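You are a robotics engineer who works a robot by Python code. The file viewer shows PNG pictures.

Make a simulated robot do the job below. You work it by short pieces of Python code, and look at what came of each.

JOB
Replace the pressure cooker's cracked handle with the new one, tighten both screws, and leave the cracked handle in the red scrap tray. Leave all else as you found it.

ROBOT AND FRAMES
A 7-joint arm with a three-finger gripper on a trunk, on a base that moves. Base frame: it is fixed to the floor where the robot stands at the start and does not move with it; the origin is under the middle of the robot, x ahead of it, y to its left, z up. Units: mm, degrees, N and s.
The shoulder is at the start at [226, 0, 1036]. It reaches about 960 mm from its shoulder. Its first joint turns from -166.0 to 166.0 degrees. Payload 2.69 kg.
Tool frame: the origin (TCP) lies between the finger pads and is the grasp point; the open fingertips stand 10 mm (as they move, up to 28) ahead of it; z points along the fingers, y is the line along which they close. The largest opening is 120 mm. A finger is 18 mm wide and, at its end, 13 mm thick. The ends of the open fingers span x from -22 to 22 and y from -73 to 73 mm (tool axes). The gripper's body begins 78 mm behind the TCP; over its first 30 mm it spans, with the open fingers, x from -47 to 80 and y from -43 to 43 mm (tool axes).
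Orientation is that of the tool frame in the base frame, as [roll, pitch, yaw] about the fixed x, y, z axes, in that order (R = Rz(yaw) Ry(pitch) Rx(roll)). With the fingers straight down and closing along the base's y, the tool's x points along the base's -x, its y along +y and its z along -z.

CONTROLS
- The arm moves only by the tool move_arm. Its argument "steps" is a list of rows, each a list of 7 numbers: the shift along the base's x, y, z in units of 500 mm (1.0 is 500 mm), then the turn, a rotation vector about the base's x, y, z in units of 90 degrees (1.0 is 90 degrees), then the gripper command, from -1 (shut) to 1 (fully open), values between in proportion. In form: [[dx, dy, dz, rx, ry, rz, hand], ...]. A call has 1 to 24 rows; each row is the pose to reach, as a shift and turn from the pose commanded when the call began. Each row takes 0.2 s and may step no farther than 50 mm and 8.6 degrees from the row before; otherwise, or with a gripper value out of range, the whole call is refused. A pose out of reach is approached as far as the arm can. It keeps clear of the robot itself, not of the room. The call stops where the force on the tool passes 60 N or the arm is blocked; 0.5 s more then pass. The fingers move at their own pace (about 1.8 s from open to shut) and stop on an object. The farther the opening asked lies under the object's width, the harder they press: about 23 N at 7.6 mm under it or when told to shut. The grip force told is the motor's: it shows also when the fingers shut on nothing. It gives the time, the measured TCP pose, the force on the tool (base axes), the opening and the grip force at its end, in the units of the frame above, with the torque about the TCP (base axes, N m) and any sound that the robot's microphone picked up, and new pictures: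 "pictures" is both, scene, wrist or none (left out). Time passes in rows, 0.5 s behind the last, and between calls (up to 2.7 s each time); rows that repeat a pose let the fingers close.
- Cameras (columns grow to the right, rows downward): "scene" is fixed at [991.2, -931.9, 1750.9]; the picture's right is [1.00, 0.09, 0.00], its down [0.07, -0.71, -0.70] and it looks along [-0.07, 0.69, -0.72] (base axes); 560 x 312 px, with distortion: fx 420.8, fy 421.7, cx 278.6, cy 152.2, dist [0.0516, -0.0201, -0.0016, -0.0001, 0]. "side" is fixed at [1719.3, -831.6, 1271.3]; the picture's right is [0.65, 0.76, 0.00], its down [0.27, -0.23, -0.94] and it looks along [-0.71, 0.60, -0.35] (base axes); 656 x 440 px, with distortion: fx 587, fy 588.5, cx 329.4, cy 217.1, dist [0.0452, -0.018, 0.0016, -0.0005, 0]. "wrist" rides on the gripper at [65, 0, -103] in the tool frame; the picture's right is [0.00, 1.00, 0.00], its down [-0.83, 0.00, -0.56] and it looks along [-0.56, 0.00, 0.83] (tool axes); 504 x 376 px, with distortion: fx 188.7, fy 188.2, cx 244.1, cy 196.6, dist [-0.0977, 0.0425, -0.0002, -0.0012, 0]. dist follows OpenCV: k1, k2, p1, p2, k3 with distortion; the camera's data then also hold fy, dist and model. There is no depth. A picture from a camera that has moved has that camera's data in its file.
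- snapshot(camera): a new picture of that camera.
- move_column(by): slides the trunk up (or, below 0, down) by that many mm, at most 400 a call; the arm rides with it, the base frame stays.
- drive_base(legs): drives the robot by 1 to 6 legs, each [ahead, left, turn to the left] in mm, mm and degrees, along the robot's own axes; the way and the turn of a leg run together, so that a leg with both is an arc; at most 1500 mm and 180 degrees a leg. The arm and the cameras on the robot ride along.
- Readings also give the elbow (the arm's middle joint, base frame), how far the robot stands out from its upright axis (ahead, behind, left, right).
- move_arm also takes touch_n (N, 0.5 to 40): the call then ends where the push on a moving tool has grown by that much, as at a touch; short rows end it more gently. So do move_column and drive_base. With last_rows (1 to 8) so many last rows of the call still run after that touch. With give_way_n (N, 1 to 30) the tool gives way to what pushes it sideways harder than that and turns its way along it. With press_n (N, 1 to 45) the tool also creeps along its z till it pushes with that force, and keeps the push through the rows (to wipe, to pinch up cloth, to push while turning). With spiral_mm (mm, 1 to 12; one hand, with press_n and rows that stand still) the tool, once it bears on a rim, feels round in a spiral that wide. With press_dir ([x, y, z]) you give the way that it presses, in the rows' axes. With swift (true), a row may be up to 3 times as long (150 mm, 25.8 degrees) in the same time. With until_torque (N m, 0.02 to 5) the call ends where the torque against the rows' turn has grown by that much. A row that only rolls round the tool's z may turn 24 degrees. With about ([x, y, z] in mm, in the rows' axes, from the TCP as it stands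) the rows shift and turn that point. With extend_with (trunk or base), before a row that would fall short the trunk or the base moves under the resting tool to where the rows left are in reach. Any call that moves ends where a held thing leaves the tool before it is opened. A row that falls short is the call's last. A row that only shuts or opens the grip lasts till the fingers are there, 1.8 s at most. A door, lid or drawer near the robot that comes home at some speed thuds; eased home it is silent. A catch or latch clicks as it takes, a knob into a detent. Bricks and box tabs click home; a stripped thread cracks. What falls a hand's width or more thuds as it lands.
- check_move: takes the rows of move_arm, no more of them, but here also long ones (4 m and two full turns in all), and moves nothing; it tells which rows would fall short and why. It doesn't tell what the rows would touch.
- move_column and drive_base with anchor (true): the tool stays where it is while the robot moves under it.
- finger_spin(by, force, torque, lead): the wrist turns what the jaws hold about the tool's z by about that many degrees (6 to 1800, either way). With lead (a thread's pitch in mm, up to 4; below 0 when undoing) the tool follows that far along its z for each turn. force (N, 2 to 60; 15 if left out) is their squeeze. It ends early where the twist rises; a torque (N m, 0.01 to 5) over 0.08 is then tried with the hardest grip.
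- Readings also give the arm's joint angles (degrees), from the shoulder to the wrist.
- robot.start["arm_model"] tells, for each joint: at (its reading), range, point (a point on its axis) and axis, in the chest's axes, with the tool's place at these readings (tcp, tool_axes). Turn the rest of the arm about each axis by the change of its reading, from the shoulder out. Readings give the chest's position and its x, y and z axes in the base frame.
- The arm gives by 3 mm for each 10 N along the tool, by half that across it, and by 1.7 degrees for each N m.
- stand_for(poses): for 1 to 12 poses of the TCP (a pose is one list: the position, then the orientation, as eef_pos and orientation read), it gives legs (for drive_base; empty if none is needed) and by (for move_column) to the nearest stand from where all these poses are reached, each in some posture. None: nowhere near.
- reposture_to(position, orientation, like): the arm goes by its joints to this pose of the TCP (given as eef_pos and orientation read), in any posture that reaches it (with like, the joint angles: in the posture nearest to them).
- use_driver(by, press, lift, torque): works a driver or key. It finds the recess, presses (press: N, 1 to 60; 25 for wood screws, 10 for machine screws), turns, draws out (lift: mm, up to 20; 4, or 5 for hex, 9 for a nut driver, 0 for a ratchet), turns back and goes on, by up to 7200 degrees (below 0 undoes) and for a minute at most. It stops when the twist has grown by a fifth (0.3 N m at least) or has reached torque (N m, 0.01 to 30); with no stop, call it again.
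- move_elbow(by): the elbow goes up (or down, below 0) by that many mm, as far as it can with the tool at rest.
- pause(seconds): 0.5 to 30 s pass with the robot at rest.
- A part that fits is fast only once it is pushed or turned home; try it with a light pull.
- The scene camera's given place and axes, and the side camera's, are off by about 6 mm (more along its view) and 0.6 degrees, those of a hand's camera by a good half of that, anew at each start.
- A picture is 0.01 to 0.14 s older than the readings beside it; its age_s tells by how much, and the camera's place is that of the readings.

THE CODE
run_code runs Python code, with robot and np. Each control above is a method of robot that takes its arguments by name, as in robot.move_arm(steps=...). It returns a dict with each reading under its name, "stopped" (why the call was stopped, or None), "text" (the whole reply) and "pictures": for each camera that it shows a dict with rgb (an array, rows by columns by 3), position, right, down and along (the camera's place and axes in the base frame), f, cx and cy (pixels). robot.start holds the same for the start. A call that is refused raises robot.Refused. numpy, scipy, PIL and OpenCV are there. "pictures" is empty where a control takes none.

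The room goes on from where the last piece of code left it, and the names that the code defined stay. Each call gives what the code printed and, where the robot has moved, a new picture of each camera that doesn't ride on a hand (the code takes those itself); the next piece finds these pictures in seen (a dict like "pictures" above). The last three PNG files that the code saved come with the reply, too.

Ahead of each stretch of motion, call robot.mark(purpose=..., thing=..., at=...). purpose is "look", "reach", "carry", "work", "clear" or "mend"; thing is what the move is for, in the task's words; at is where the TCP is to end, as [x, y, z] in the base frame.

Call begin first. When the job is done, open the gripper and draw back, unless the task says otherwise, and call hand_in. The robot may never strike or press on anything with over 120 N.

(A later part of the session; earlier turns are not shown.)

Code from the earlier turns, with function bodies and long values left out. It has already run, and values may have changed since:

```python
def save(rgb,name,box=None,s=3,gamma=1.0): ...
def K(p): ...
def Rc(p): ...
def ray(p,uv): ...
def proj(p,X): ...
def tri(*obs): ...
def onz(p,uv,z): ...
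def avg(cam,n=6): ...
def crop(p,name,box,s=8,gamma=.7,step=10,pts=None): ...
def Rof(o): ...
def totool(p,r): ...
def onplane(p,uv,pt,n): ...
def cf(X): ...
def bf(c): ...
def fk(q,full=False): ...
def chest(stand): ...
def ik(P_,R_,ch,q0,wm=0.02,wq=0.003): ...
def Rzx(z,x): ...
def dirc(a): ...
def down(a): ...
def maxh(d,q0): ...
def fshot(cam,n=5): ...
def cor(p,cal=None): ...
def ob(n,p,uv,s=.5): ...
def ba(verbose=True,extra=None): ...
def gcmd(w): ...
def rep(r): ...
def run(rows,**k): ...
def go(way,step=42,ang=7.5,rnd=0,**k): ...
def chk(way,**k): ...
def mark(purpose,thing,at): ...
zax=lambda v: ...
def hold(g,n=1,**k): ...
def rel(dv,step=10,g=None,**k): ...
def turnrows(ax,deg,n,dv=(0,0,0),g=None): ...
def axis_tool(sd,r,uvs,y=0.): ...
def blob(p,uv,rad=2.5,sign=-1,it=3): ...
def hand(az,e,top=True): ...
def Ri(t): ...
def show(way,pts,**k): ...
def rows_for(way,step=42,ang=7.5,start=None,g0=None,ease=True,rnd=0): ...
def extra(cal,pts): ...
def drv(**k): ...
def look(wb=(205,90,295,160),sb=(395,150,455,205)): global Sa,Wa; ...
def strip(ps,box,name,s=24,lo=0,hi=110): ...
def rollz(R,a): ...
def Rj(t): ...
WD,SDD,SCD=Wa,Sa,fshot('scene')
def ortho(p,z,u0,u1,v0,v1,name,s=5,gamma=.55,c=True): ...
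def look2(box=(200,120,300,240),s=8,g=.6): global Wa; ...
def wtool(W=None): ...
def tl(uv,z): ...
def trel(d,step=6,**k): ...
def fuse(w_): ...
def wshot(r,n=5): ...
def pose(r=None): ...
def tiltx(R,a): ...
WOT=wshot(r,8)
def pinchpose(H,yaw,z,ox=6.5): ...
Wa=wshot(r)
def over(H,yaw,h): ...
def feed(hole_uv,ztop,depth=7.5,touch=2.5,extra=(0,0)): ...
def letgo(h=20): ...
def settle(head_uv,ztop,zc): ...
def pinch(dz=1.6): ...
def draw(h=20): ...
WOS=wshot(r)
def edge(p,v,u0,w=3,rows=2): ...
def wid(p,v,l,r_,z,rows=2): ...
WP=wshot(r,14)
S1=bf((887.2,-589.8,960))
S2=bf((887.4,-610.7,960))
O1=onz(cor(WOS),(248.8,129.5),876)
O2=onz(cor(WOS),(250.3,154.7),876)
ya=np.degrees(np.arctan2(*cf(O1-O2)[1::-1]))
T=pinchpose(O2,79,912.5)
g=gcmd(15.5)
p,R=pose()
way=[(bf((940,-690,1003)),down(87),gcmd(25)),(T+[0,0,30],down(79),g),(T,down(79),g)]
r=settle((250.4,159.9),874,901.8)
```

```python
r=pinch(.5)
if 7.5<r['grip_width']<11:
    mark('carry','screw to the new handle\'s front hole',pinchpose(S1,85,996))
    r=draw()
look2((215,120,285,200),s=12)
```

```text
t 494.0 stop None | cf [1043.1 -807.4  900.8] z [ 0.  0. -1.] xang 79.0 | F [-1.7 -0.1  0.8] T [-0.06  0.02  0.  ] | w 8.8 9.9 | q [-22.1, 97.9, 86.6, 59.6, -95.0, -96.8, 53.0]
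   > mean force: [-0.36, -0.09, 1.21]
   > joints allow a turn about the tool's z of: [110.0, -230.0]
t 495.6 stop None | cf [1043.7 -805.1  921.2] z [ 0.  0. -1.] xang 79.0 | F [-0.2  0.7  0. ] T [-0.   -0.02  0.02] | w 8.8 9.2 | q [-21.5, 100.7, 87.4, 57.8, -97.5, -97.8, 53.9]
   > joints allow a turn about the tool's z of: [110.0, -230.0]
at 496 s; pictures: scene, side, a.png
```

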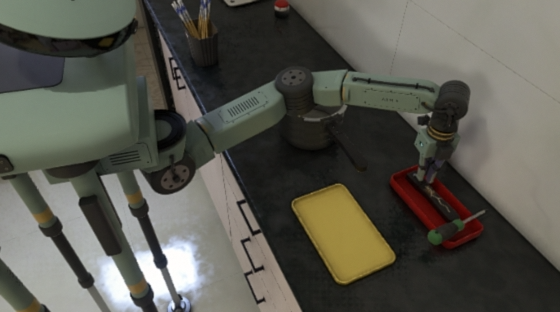

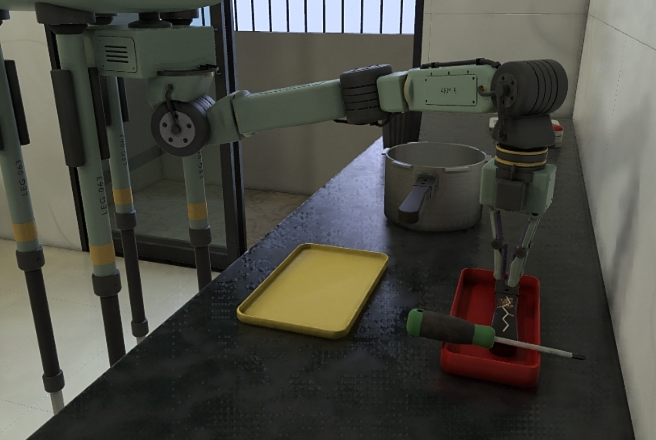

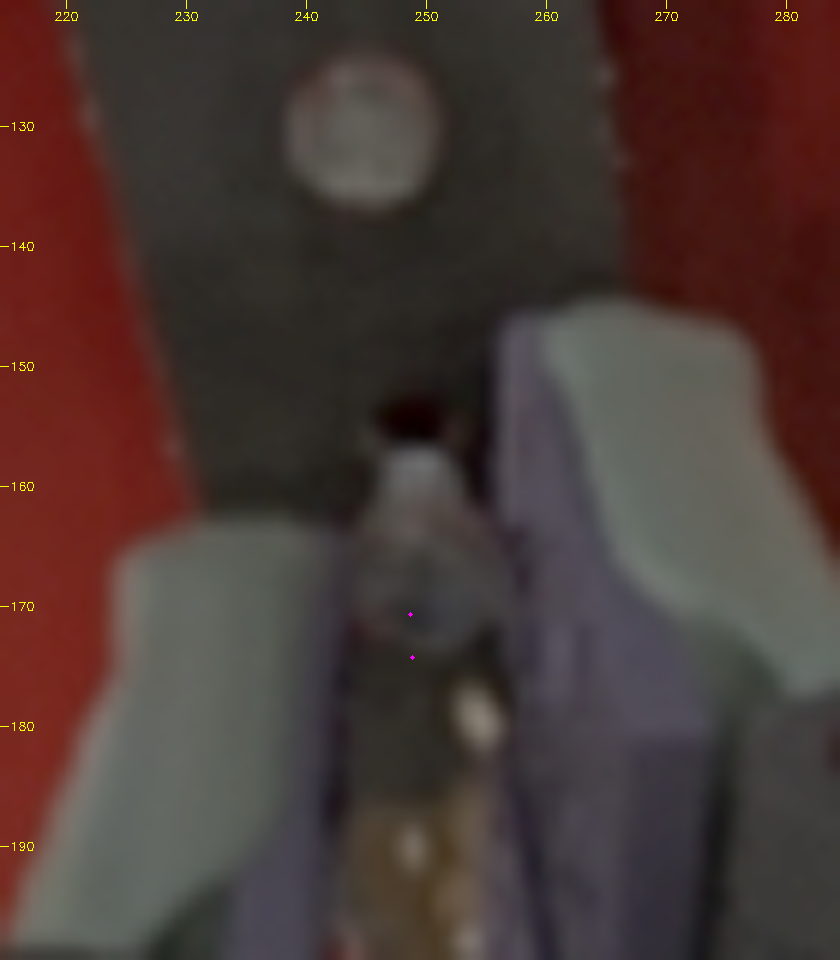

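```python
WO5=Wa;O1=onz(cor(Wa),(244.7,130.3),876);print(cf(O1));O1[2]=874
e=tl((249.3,156.7),39.5);TIP=np.array([e[0]-2.5,e[1],39.5]);print(TIP)
T=over(S1,82,14)
p,R=pose();g=gcmd(5)
way=[(p+[0,0,25],None,g),(bf((960,-700,1020)),down(81),g),(T+[0,0,16],down(82),g),(T,down(82),g)]
r=go(way,rnd=1)
Wa=wshot(r,12);crop(Wa,'a.png',(220,115,280,185),s=14,gamma=.55)
p,R=pose();print(R.T@(S1-p),R.T@(S2-p),proj(cor(Wa),[S1,S2]))
strip([Wa],(236,140,262,168),'b.png',s=30,lo=5,hi=70)
```

```text
[1045.81 -778.58  876.  ]
[ 6.21  0.44 39.5 ]
t 497.8 stop None | cf [ 885.5 -595.9 1013.2] z [ 0. -0. -1.] xang 81.6 | F [ 0.3  0.7 -0.4] T [-0.    0.01  0.02] | w 8.8 9.8 | q [-65.6, 107.4, 72.4, 102.1, -111.3, -102.6, 46.6]
   > joints allow a turn about the tool's z of: [130.0, -100.0]
[ 7.31  1.4  53.03] [-13.34   4.66  53.1 ] [[250.03 152.18]
 [253.14 174.32]]
at 498 s; pictures: scene, side, a.png, b.png
```

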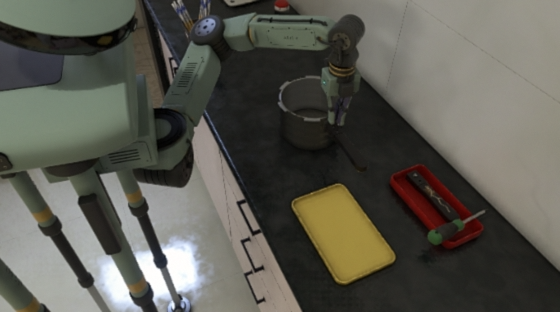

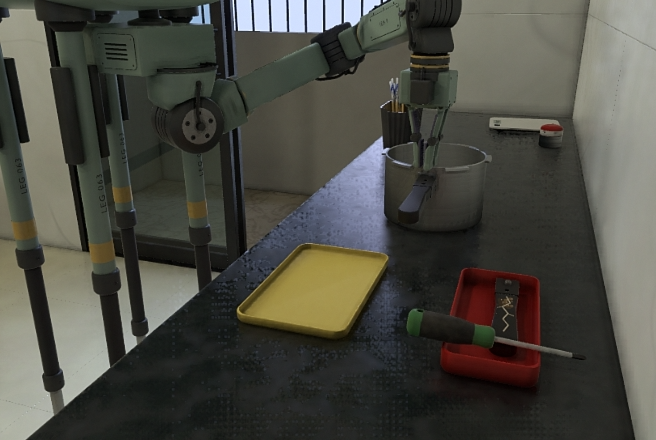

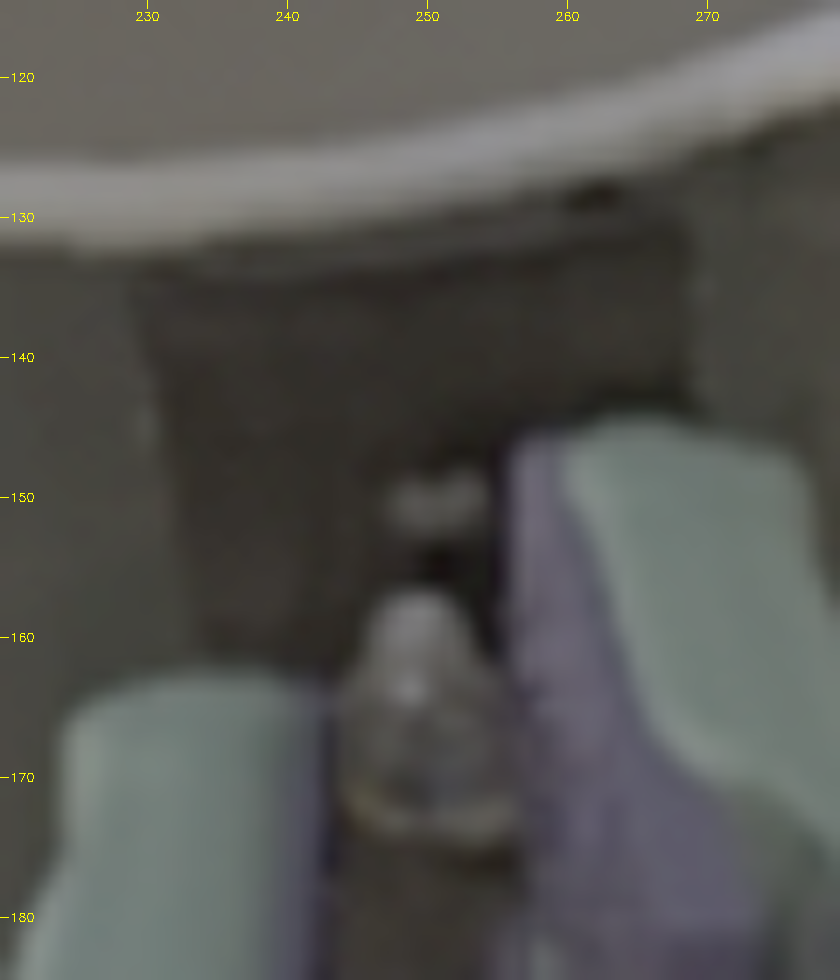

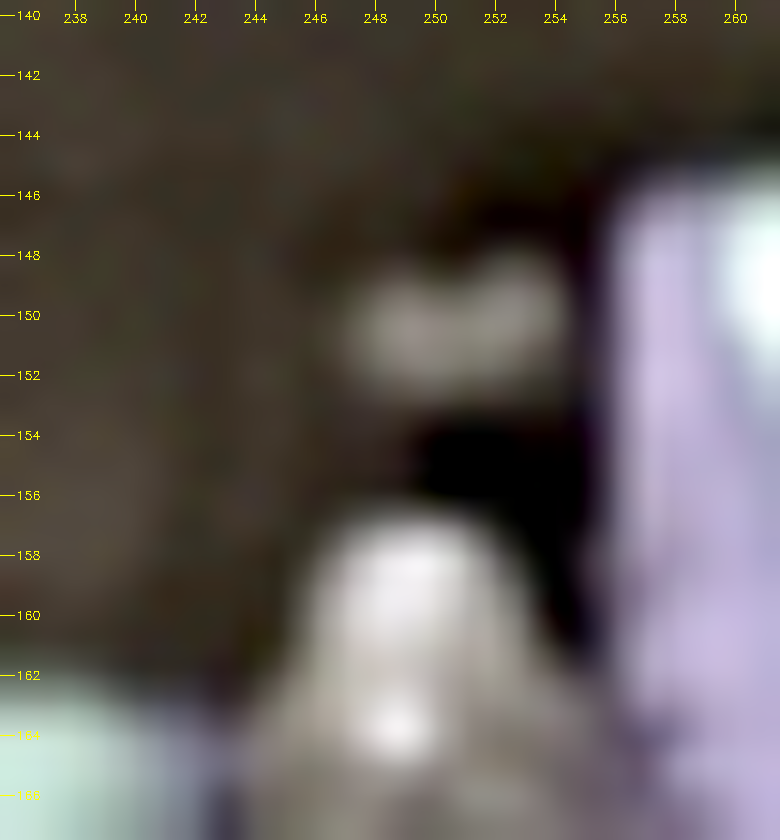

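```python
r=feed((250.6,151.9),960,depth=6)
look2((220,125,280,185),s=15)
```

```text
hole [ 7.55  1.87 53.05] tip [ 6.21  0.44 39.5 ] corr [1.34 1.43 0.  ] gap 13.6
t 500.1 stop None | cf [ 887.5 -594.2  993.7] z [-0. -0. -1.] xang 81.7 | F [ 0.6 -1.  -0.1] T [ 0.    0.02 -0.03] | w 8.8 9.8 | q [-65.7, 105.6, 73.7, 103.2, -109.4, -101.5, 46.5]
   > joints allow a turn about the tool's z of: [130.0, -120.0]
at 500 s; pictures: scene, side, a.png
```

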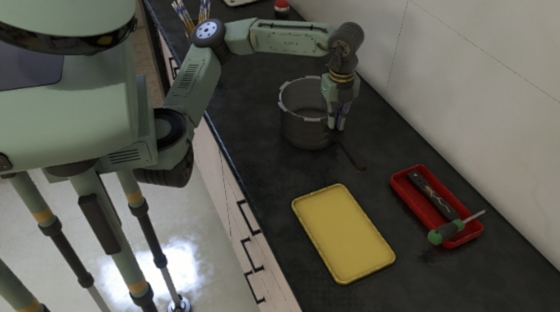

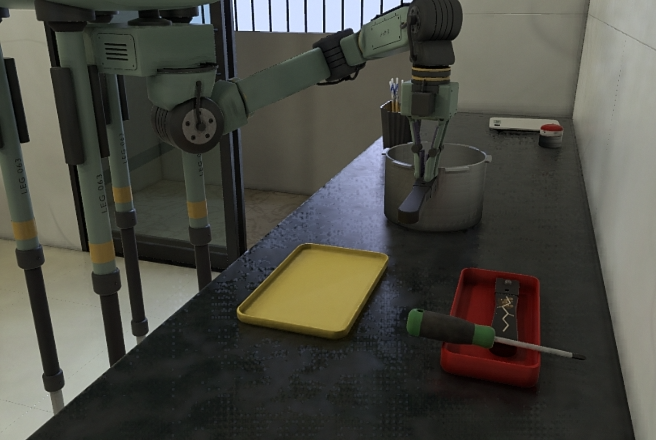

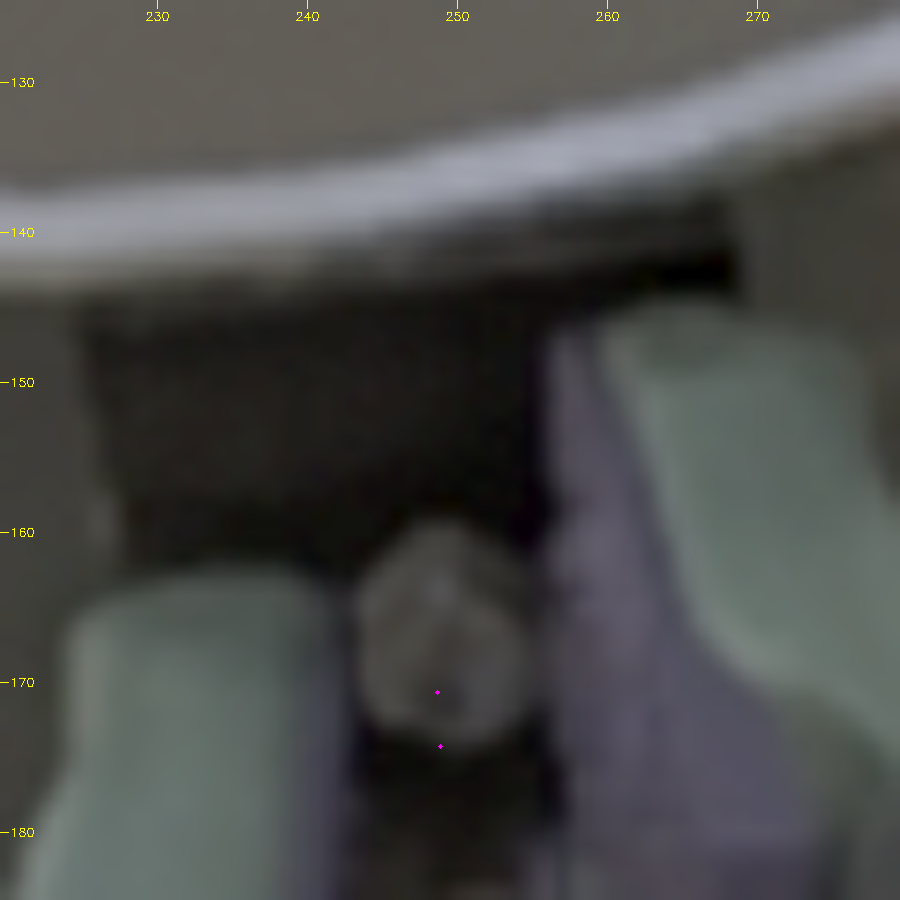

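```python
p,R=pose()
mark('clear','screw in the new handle\'s front hole',p+[0,0,20])
r=letgo();WP1=wshot(r,12);crop(WP1,'a.png',(220,120,280,195),s=13,gamma=.55)
Sa=fshot('side',10);SP1=Sa;strip([SDD,Sa],(408,168,436,192),'b.png',s=20,lo=10,hi=150)
```

```text
t 501.6 stop None | cf [ 888.6 -595.2 1014.4] z [-0. -0. -1.] xang 82.1 | F [0.5 0.1 0.3] T [ 0.01  0.01 -0.02] | w 15.6 0.1 | q [-65.3, 107.6, 72.6, 101.4, -111.3, -102.6, 46.6]
   > joints allow a turn about the tool's z of: [130.0, -100.0]
at 502 s; pictures: scene, side, a.png, b.png
```

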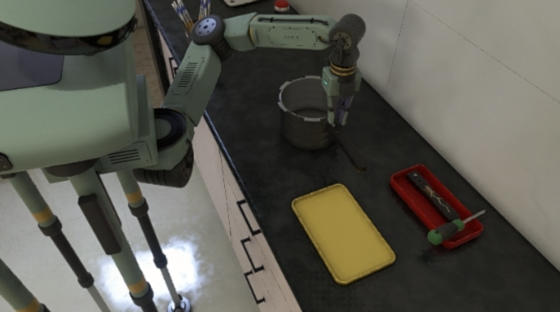

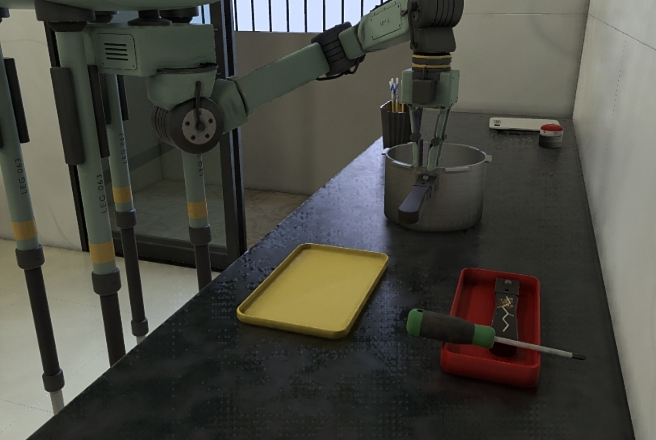

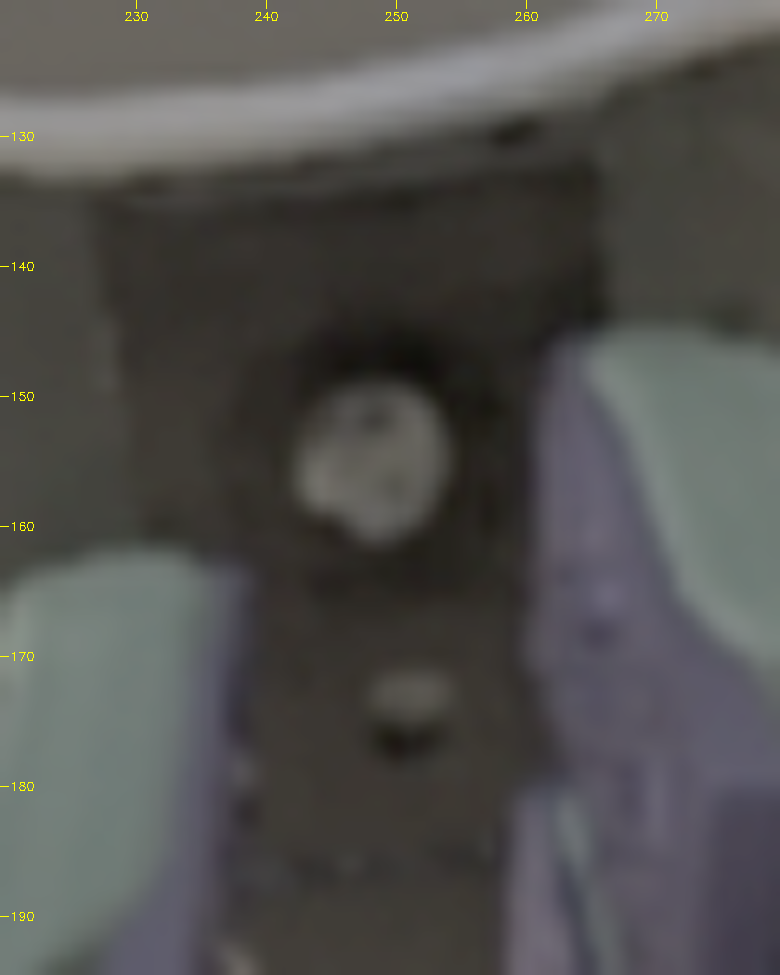

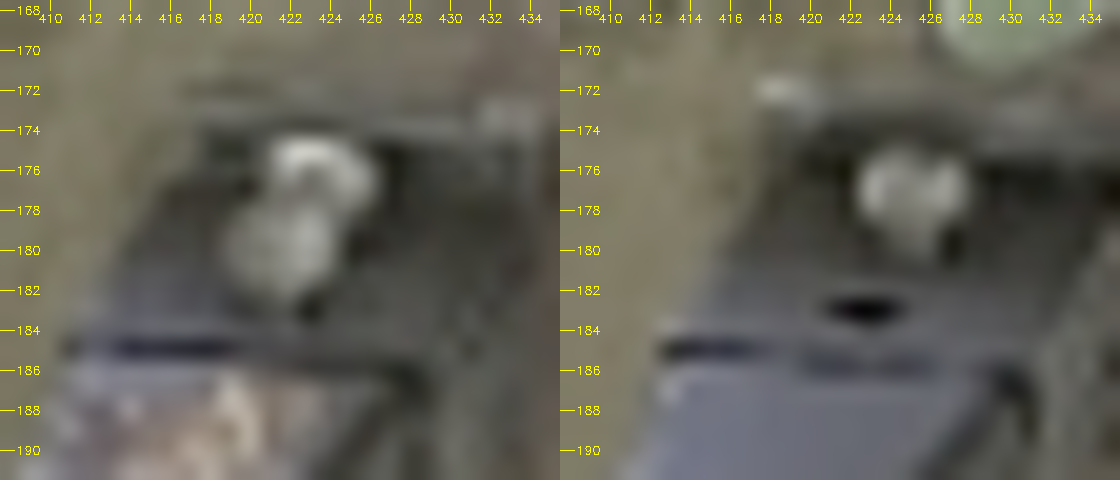

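```python
S2m=onz(cor(WP1),(250.9,174.3),960);print(cf(S2m),cf(onz(cor(WP1),(248.3,155),965.5)))
O1=bf((1045.3,-779.2,874))
T=pinchpose(O1,82,912.5);g=gcmd(15.5)
mark('reach','screw in the cracked handle\'s front hole',pinchpose(O1,82,902))
way=[(bf((940,-665,1010)),down(82),g),(T+[0,0,30],down(82),g),(T,down(82),g)]
r=go(way,rnd=1)
look2((215,120,285,200),s=12)
```

```text
[ 888.02 -609.87  960.  ] [ 887.99 -589.29  965.5 ]
t 503.7 stop None | cf [1045.4 -786.9  913.6] z [-0.    0.01 -1.  ] xang 81.7 | F [-0.2 -0.8 -0.6] T [0.02 0.02 0.01] | w 15.6 0.1 | q [-24.3, 101.3, 90.3, 60.1, -99.8, -95.8, 52.0]
   > joints allow a turn about the tool's z of: [120.0, -230.0]
at 504 s; pictures: scene, side, a.png
```

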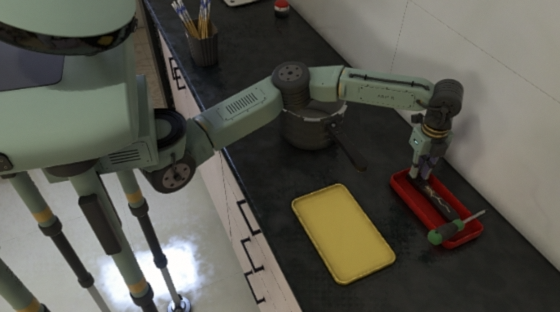

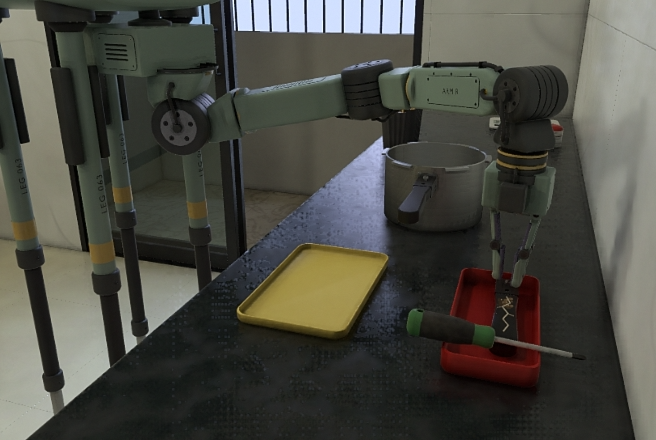

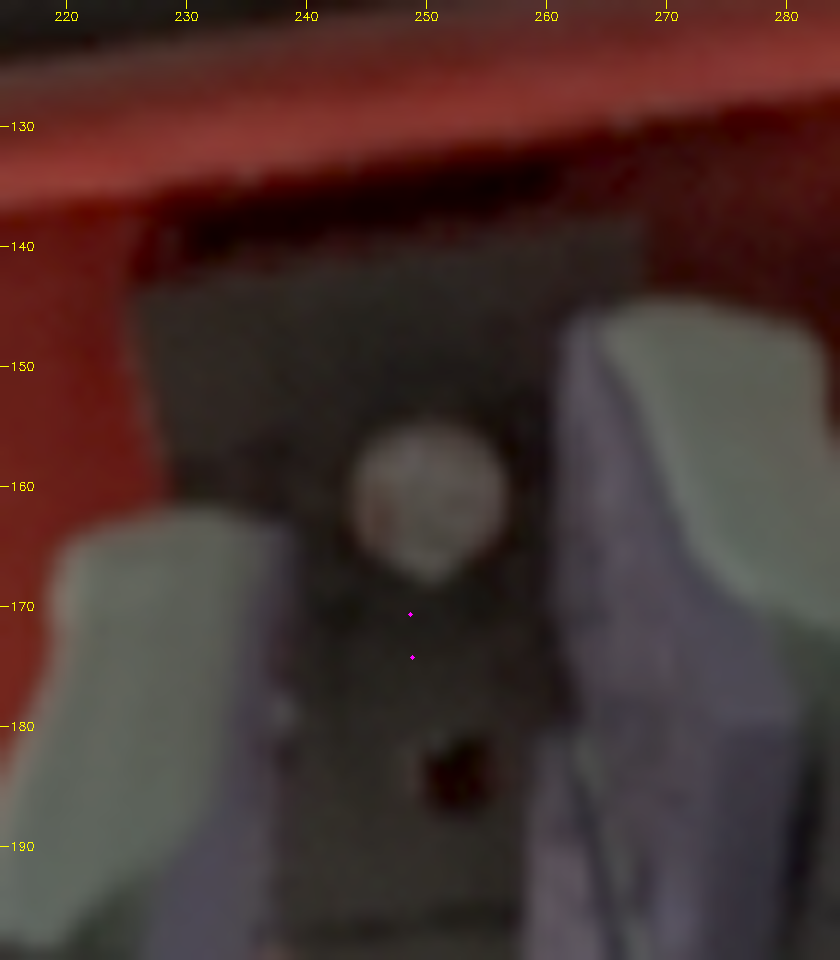

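```python
r=settle((250.4,161.2),874,901.6)
look2((215,120,285,200),s=12)
```

```text
head [ 5.75  1.31 37.75] corr [-0.55  0.96  0.  ] down 12.2
t 505.8 stop stopped in row 8: the force on the tool changed by as much as was asked; the commanded pose now lies on the row's line, as far along as the tool got | cf [1045.  -786.6  902.2] z [-0.    0.01 -1.  ] xang 81.6 | F [0.4 0.1 0.1] T [-0.02  0.    0.01] | w 15.6 0.1 | q [-24.4, 100.3, 90.3, 60.5, -98.9, -95.1, 51.7]
   > joints allow a turn about the tool's z of: [120.0, -230.0]
   > stopped in row 8: the force on the tool changed by as much as was asked; the commanded pose now lies on the row's line, as far along as the tool got
at 506 s; pictures: scene, side, a.png
```

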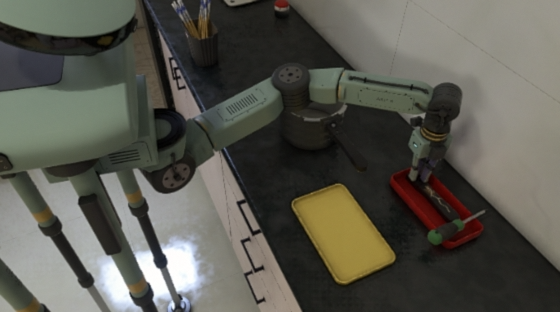

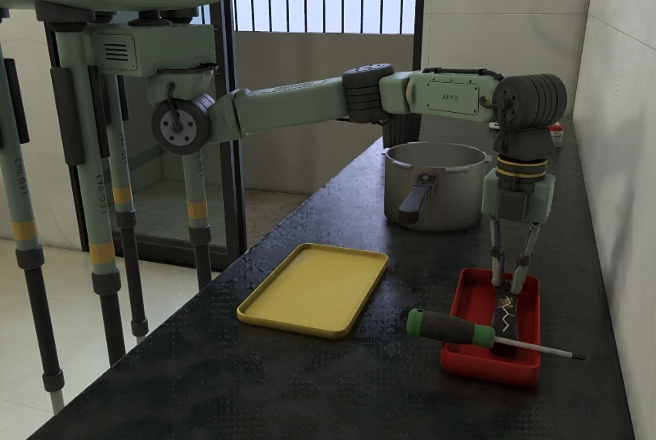

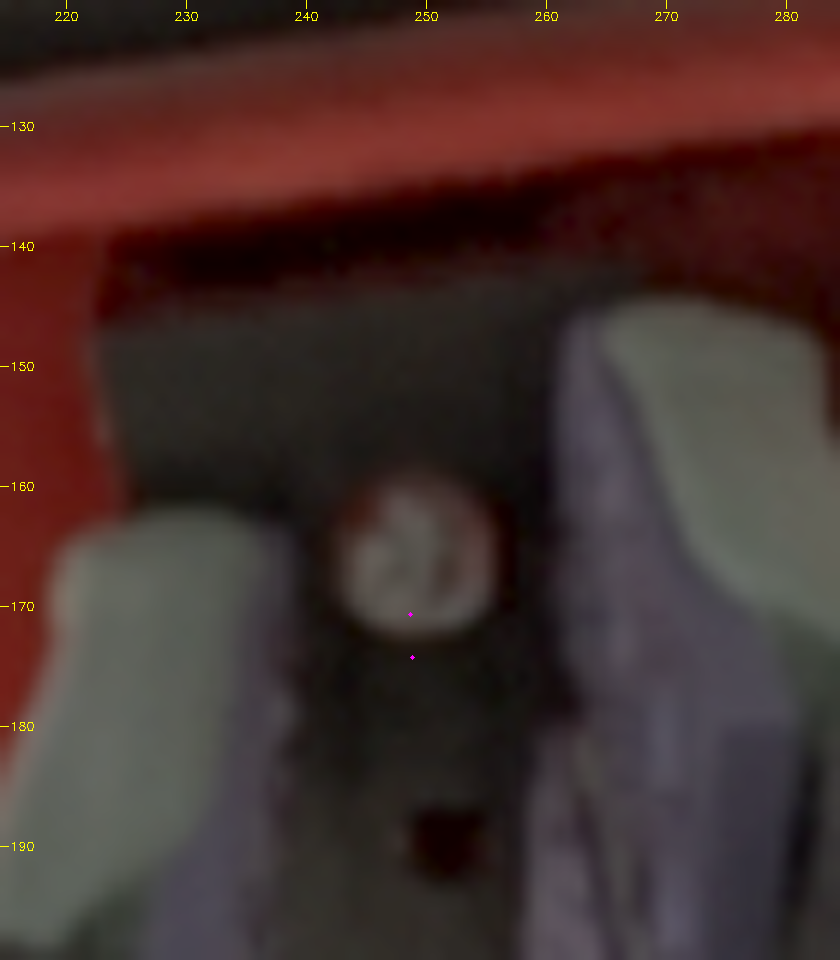

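```python
S2=bf((887.8,-610.2,960));S1=bf((887.6,-589.5,960))
r=pinch(2.0)
if 7.5<r['grip_width']<11:
    mark('carry','screw to the new handle\'s rear hole',pinchpose(S2,78,994))
    r=draw()
look2((215,120,285,200),s=12)
```

```text
t 507.4 stop None | cf [1044.3 -786.   900.5] z [-0.    0.01 -1.  ] xang 81.7 | F [ 0.3 -0.1  1.8] T [ 0.04 -0.03 -0.04] | w 8.8 16.5 | q [-24.3, 100.2, 90.2, 60.4, -98.8, -95.1, 51.8]
   > mean force: [-0.17, 0.11, 0.71]
   > joints allow a turn about the tool's z of: [120.0, -230.0]
t 508.8 stop None | cf [1044.9 -785.6  920.1] z [-0.    0.01 -1.  ] xang 81.7 | F [-0.   0.4 -0.1] T [ 0.01  0.02 -0.01] | w 8.8 16.7 | q [-24.1, 101.3, 89.0, 59.6, -99.1, -96.8, 52.1]
   > joints allow a turn about the tool's z of: [120.0, -230.0]
at 509 s; pictures: scene, side, a.png
```

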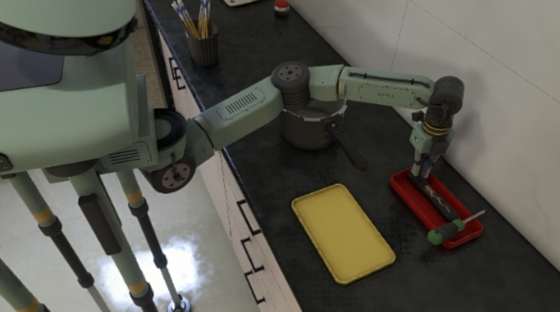

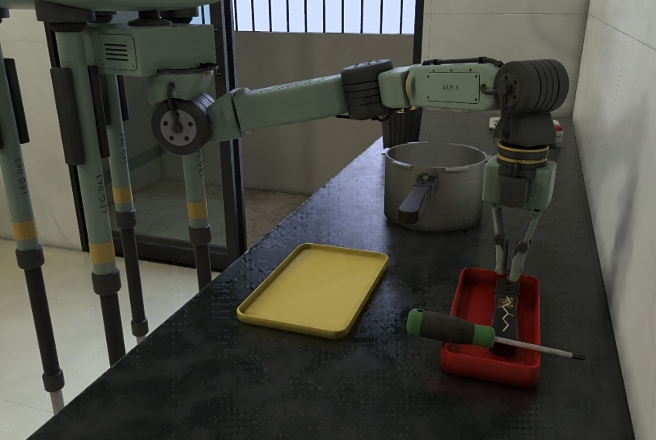

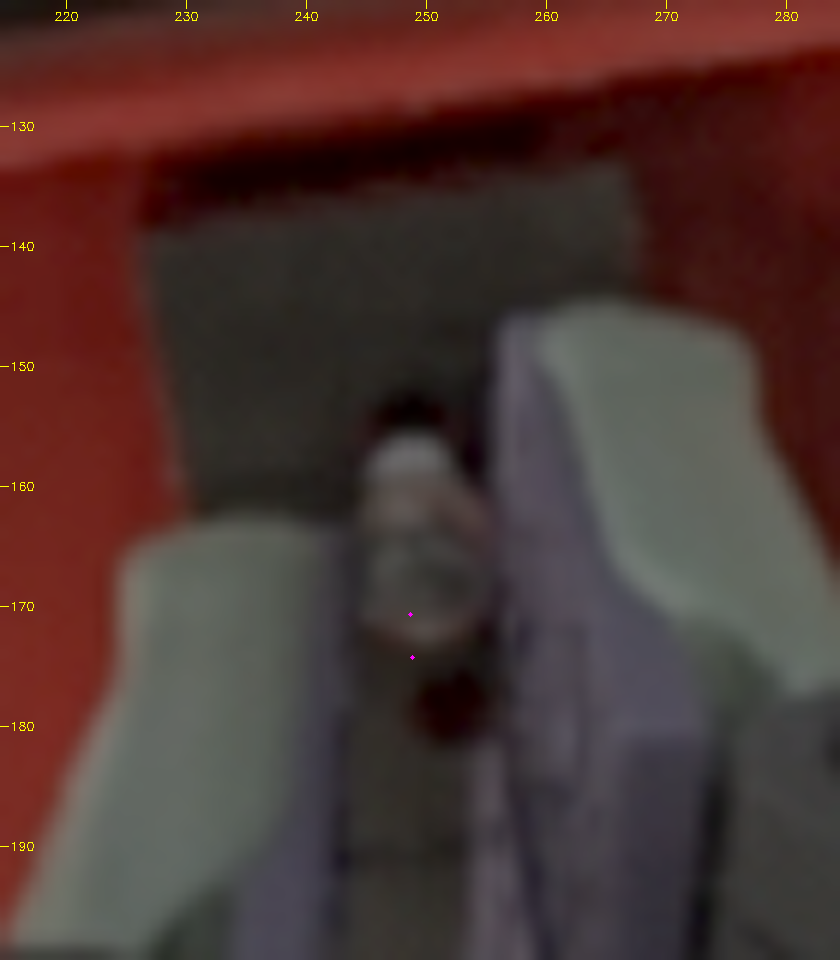

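```python
e=tl((248.8,155.7),39.5);TIP=np.array([e[0]-2.5,e[1],39.5]);print(TIP)
T=over(S2,79,14)
p,R=pose();g=gcmd(5)
way=[(p+[0,0,25],None,g),(bf((960,-700,1020)),down(80),g),(T+[0,0,16],down(79),g),(T,down(79),g)]
r=go(way,rnd=1)
Wa=wshot(r,12);crop(Wa,'a.png',(220,115,280,185),s=14,gamma=.55)
p,R=pose();print(R.T@(S1-p),R.T@(S2-p),proj(cor(Wa),[S1,S2]))
strip([Wa],(236,140,262,168),'b.png',s=30,lo=5,hi=70)
```

```text
[ 7.02  0.04 39.5 ]
t 511.3 stop None | cf [ 888.5 -616.8 1013. ] z [-0.  0. -1.] xang 78.9 | F [-1.4  0.2  0. ] T [ 0.01 -0.01  0.06] | w 8.8 16.1 | q [-62.4, 107.4, 72.4, 101.0, -110.9, -103.1, 47.1]
   > joints allow a turn about the tool's z of: [120.0, -220.0]
[26.99 -6.64 53.11] [ 6.71 -2.48 53.11] [[240.26 128.07]
 [245.35 152.79]]
at 511 s; pictures: scene, side, a.png, b.png
```

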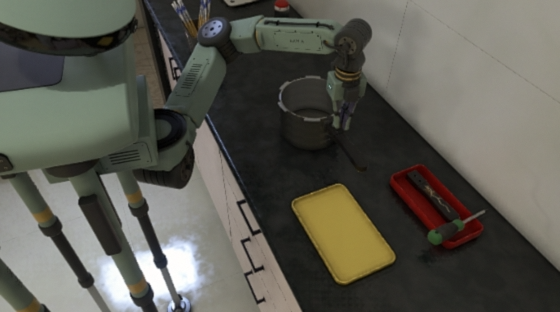

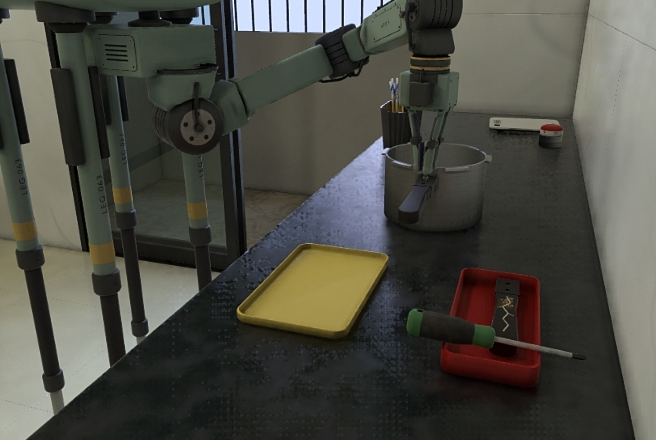

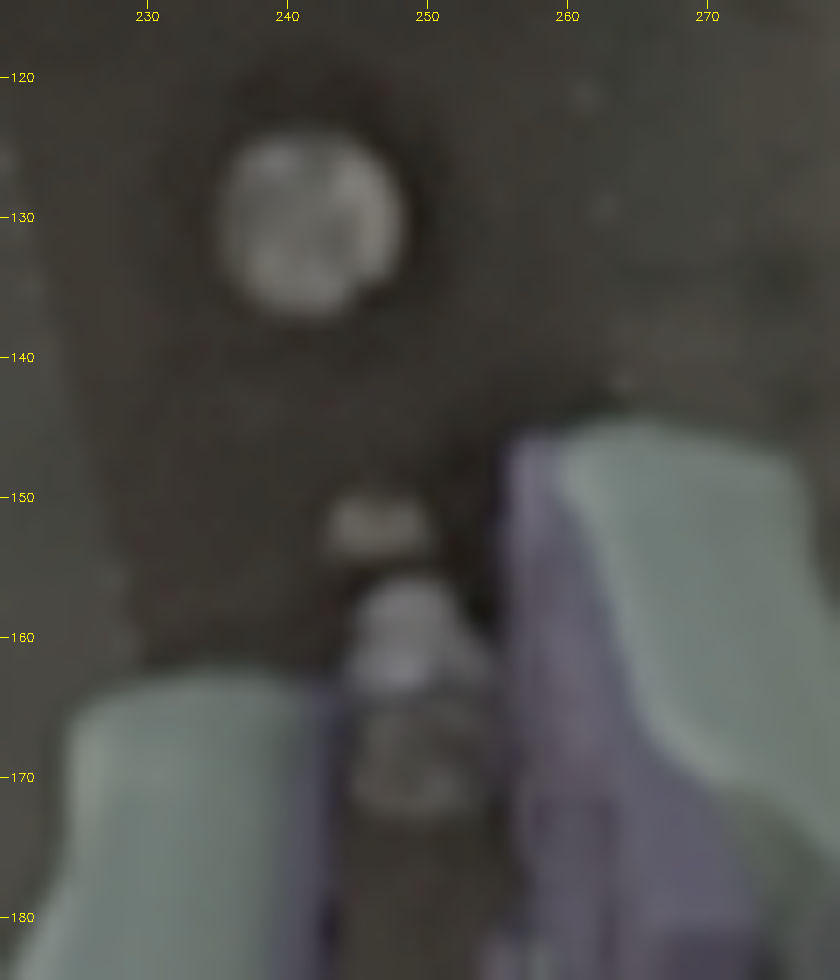

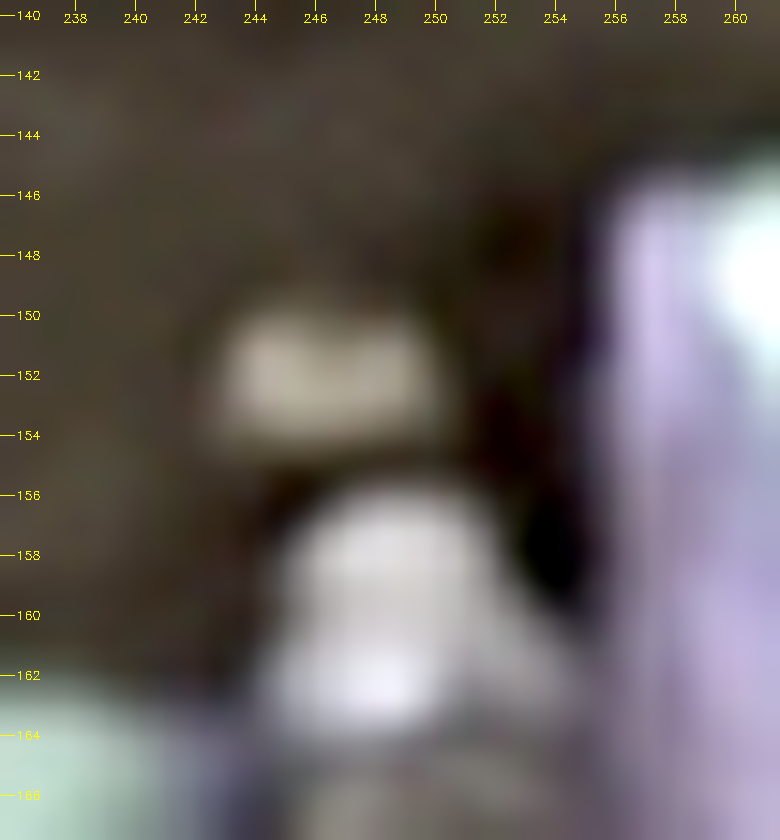

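```python
e=tl((248.6,155.7),39.5);TIP=np.array([e[0]-2.5,e[1],39.5])
r=feed((246.4,153.2),960,depth=6)
look2((220,115,280,185),s=14)
```

```text
hole [ 6.36 -1.6  53.11] tip [ 7.02 -0.11 39.5 ] corr [-0.66 -1.49  0.  ] gap 13.6
t 514.0 stop stopped in row 10: the force on the tool changed by as much as was asked; the commanded pose now lies on the row's line, as far along as the tool got | cf [ 885.5 -616.9  995.4] z [-0.  0. -1.] xang 78.9 | F [-1.4 -0.7  0.5] T [ 0.02 -0.01  0.01] | w 8.8 16.2 | q [-63.2, 106.3, 73.9, 103.2, -109.9, -101.3, 46.6]
   > joints allow a turn about the tool's z of: [130.0, -220.0]
   > stopped in row 10: the force on the tool changed by as much as was asked; the commanded pose now lies on the row's line, as far along as the tool got
at 514 s; pictures: scene, side, a.png
```

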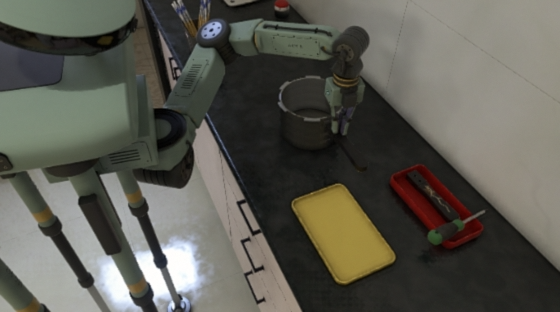

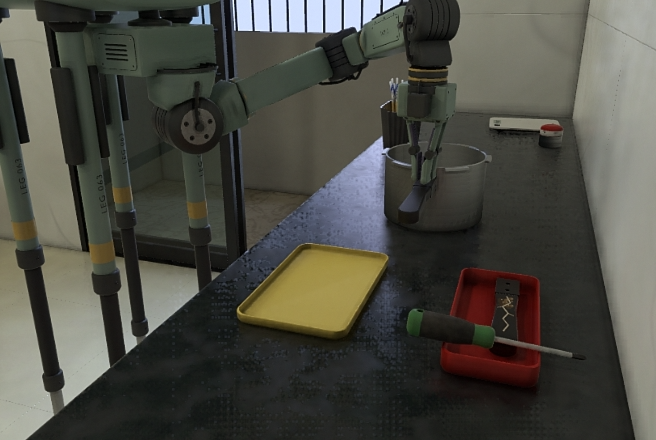

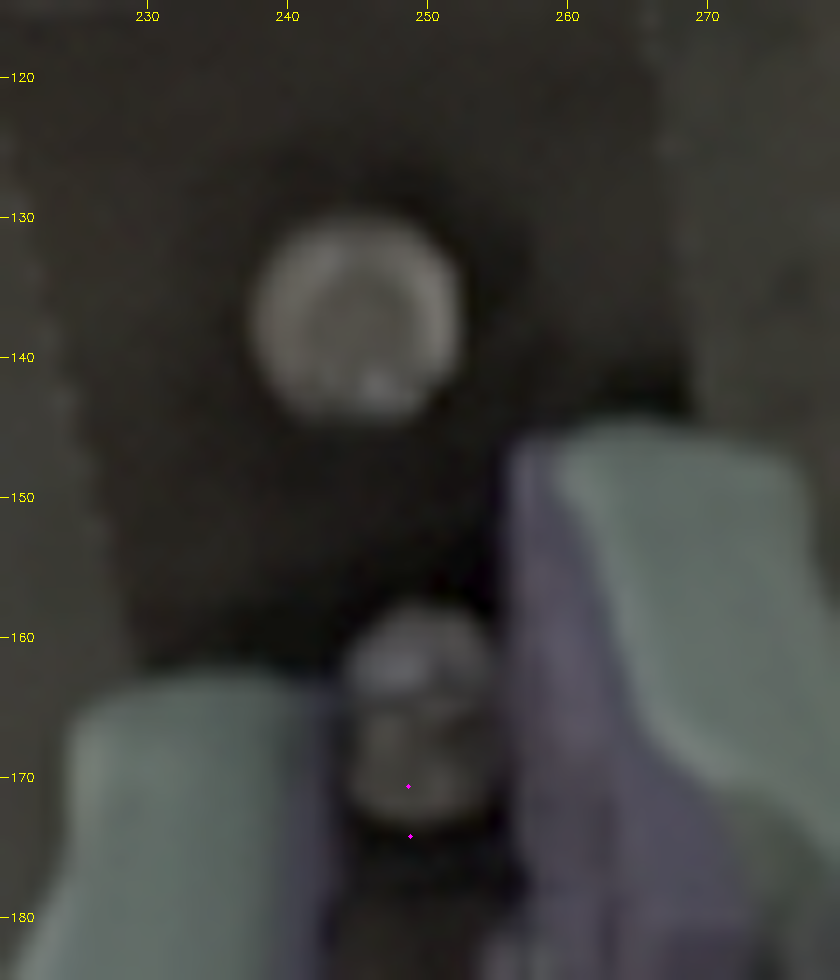

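```python
p,R=pose()
mark('clear','screw in the new handle\'s rear hole',p+[0,0,20])
r=letgo();WP2=wshot(r,12);crop(WP2,'a.png',(220,115,280,185),s=14,gamma=.55)
Sa=fshot('side',12);SP2=Sa;strip([SDD,Sa],(408,168,436,192),'b.png',s=20,lo=10,hi=150)
```

```text
t 515.4 stop None | cf [ 886.4 -617.9 1017.2] z [-0.  0. -1.] xang 78.9 | F [0.3 0.3 0.7] T [-0.03  0.02  0.02] | w 15.3 0.0 | q [-62.5, 107.5, 72.0, 101.1, -111.3, -103.4, 46.9]
   > joints allow a turn about the tool's z of: [130.0, -220.0]
at 515 s; pictures: scene, side, a.png, b.png
```

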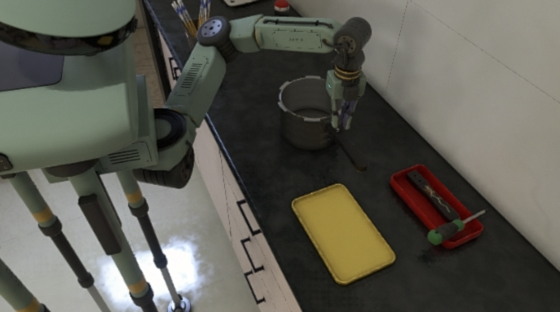

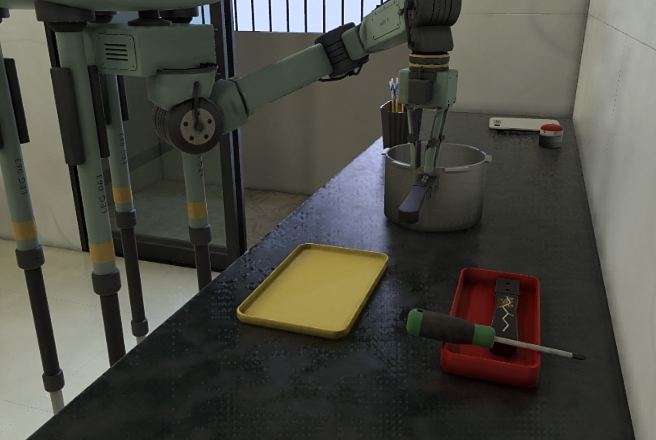

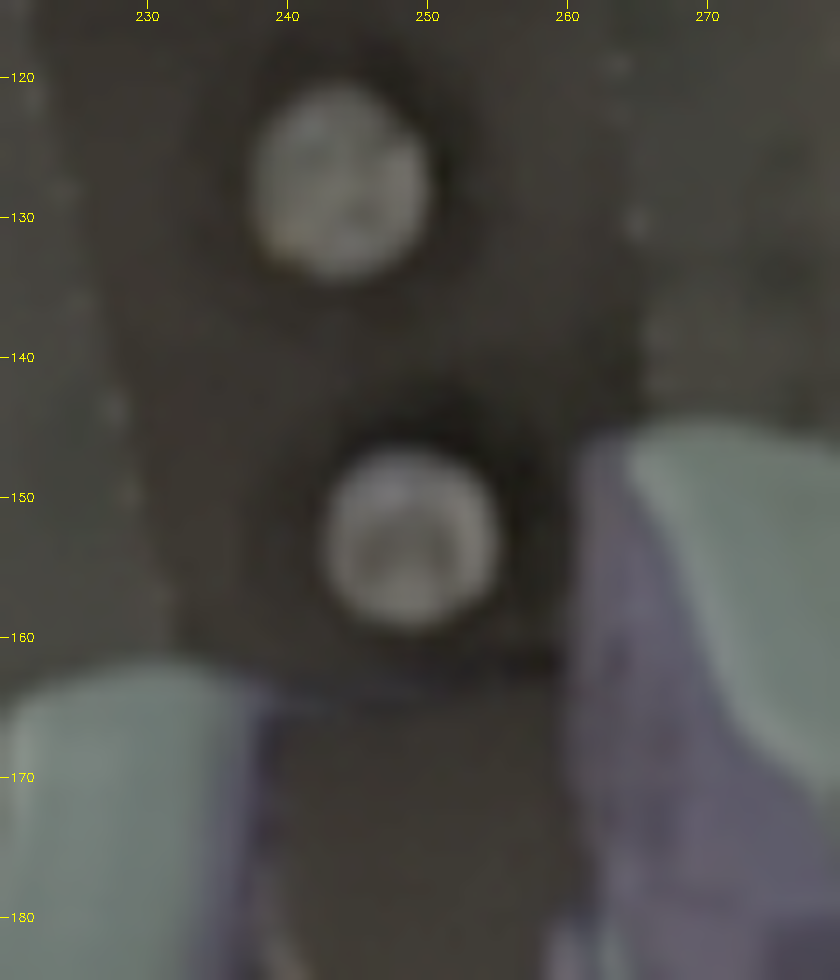

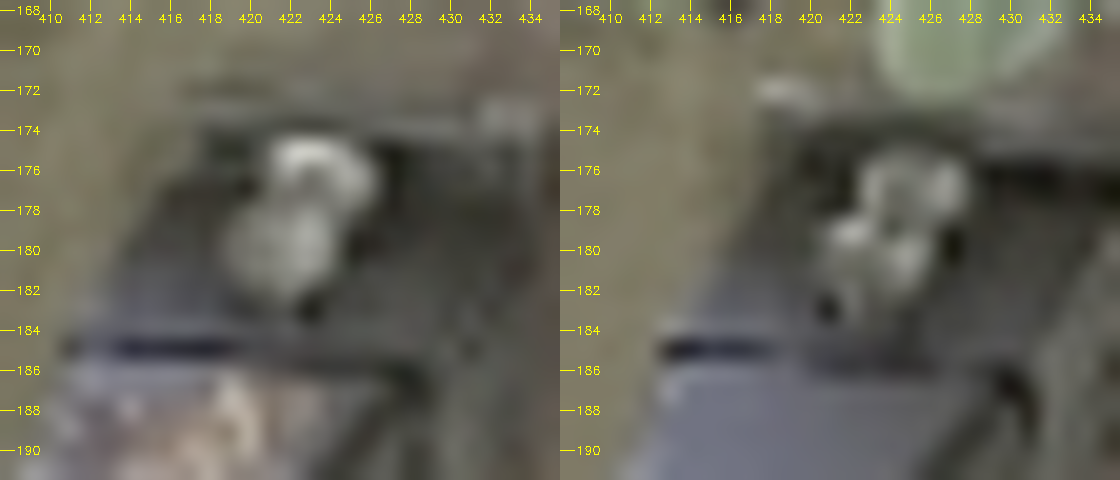

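```python
HS1=onz(cor(WP2),(243.8,127.5),965.5);HS2=onz(cor(WP2),(248.9,152.9),965.5);print(cf(HS1),cf(HS2))
SC4=fshot('scene',12);SD4b=SP2
print(tl((247.2,127.5),164))
crop(SC4,'a.png',(420,200,495,255),s=14,step=5)
crop(SD4b,'b.png',(400,300,595,370),s=6,step=10)
crop(WOT,'c.png',(135,230,310,290),s=7,step=10)
```

```text
[ 887.65 -590.25  965.5 ] [ 887.96 -611.34  965.5 ]
[  1.06   0.79 164.  ]
at 515 s; pictures: a.png, b.png, c.png
```

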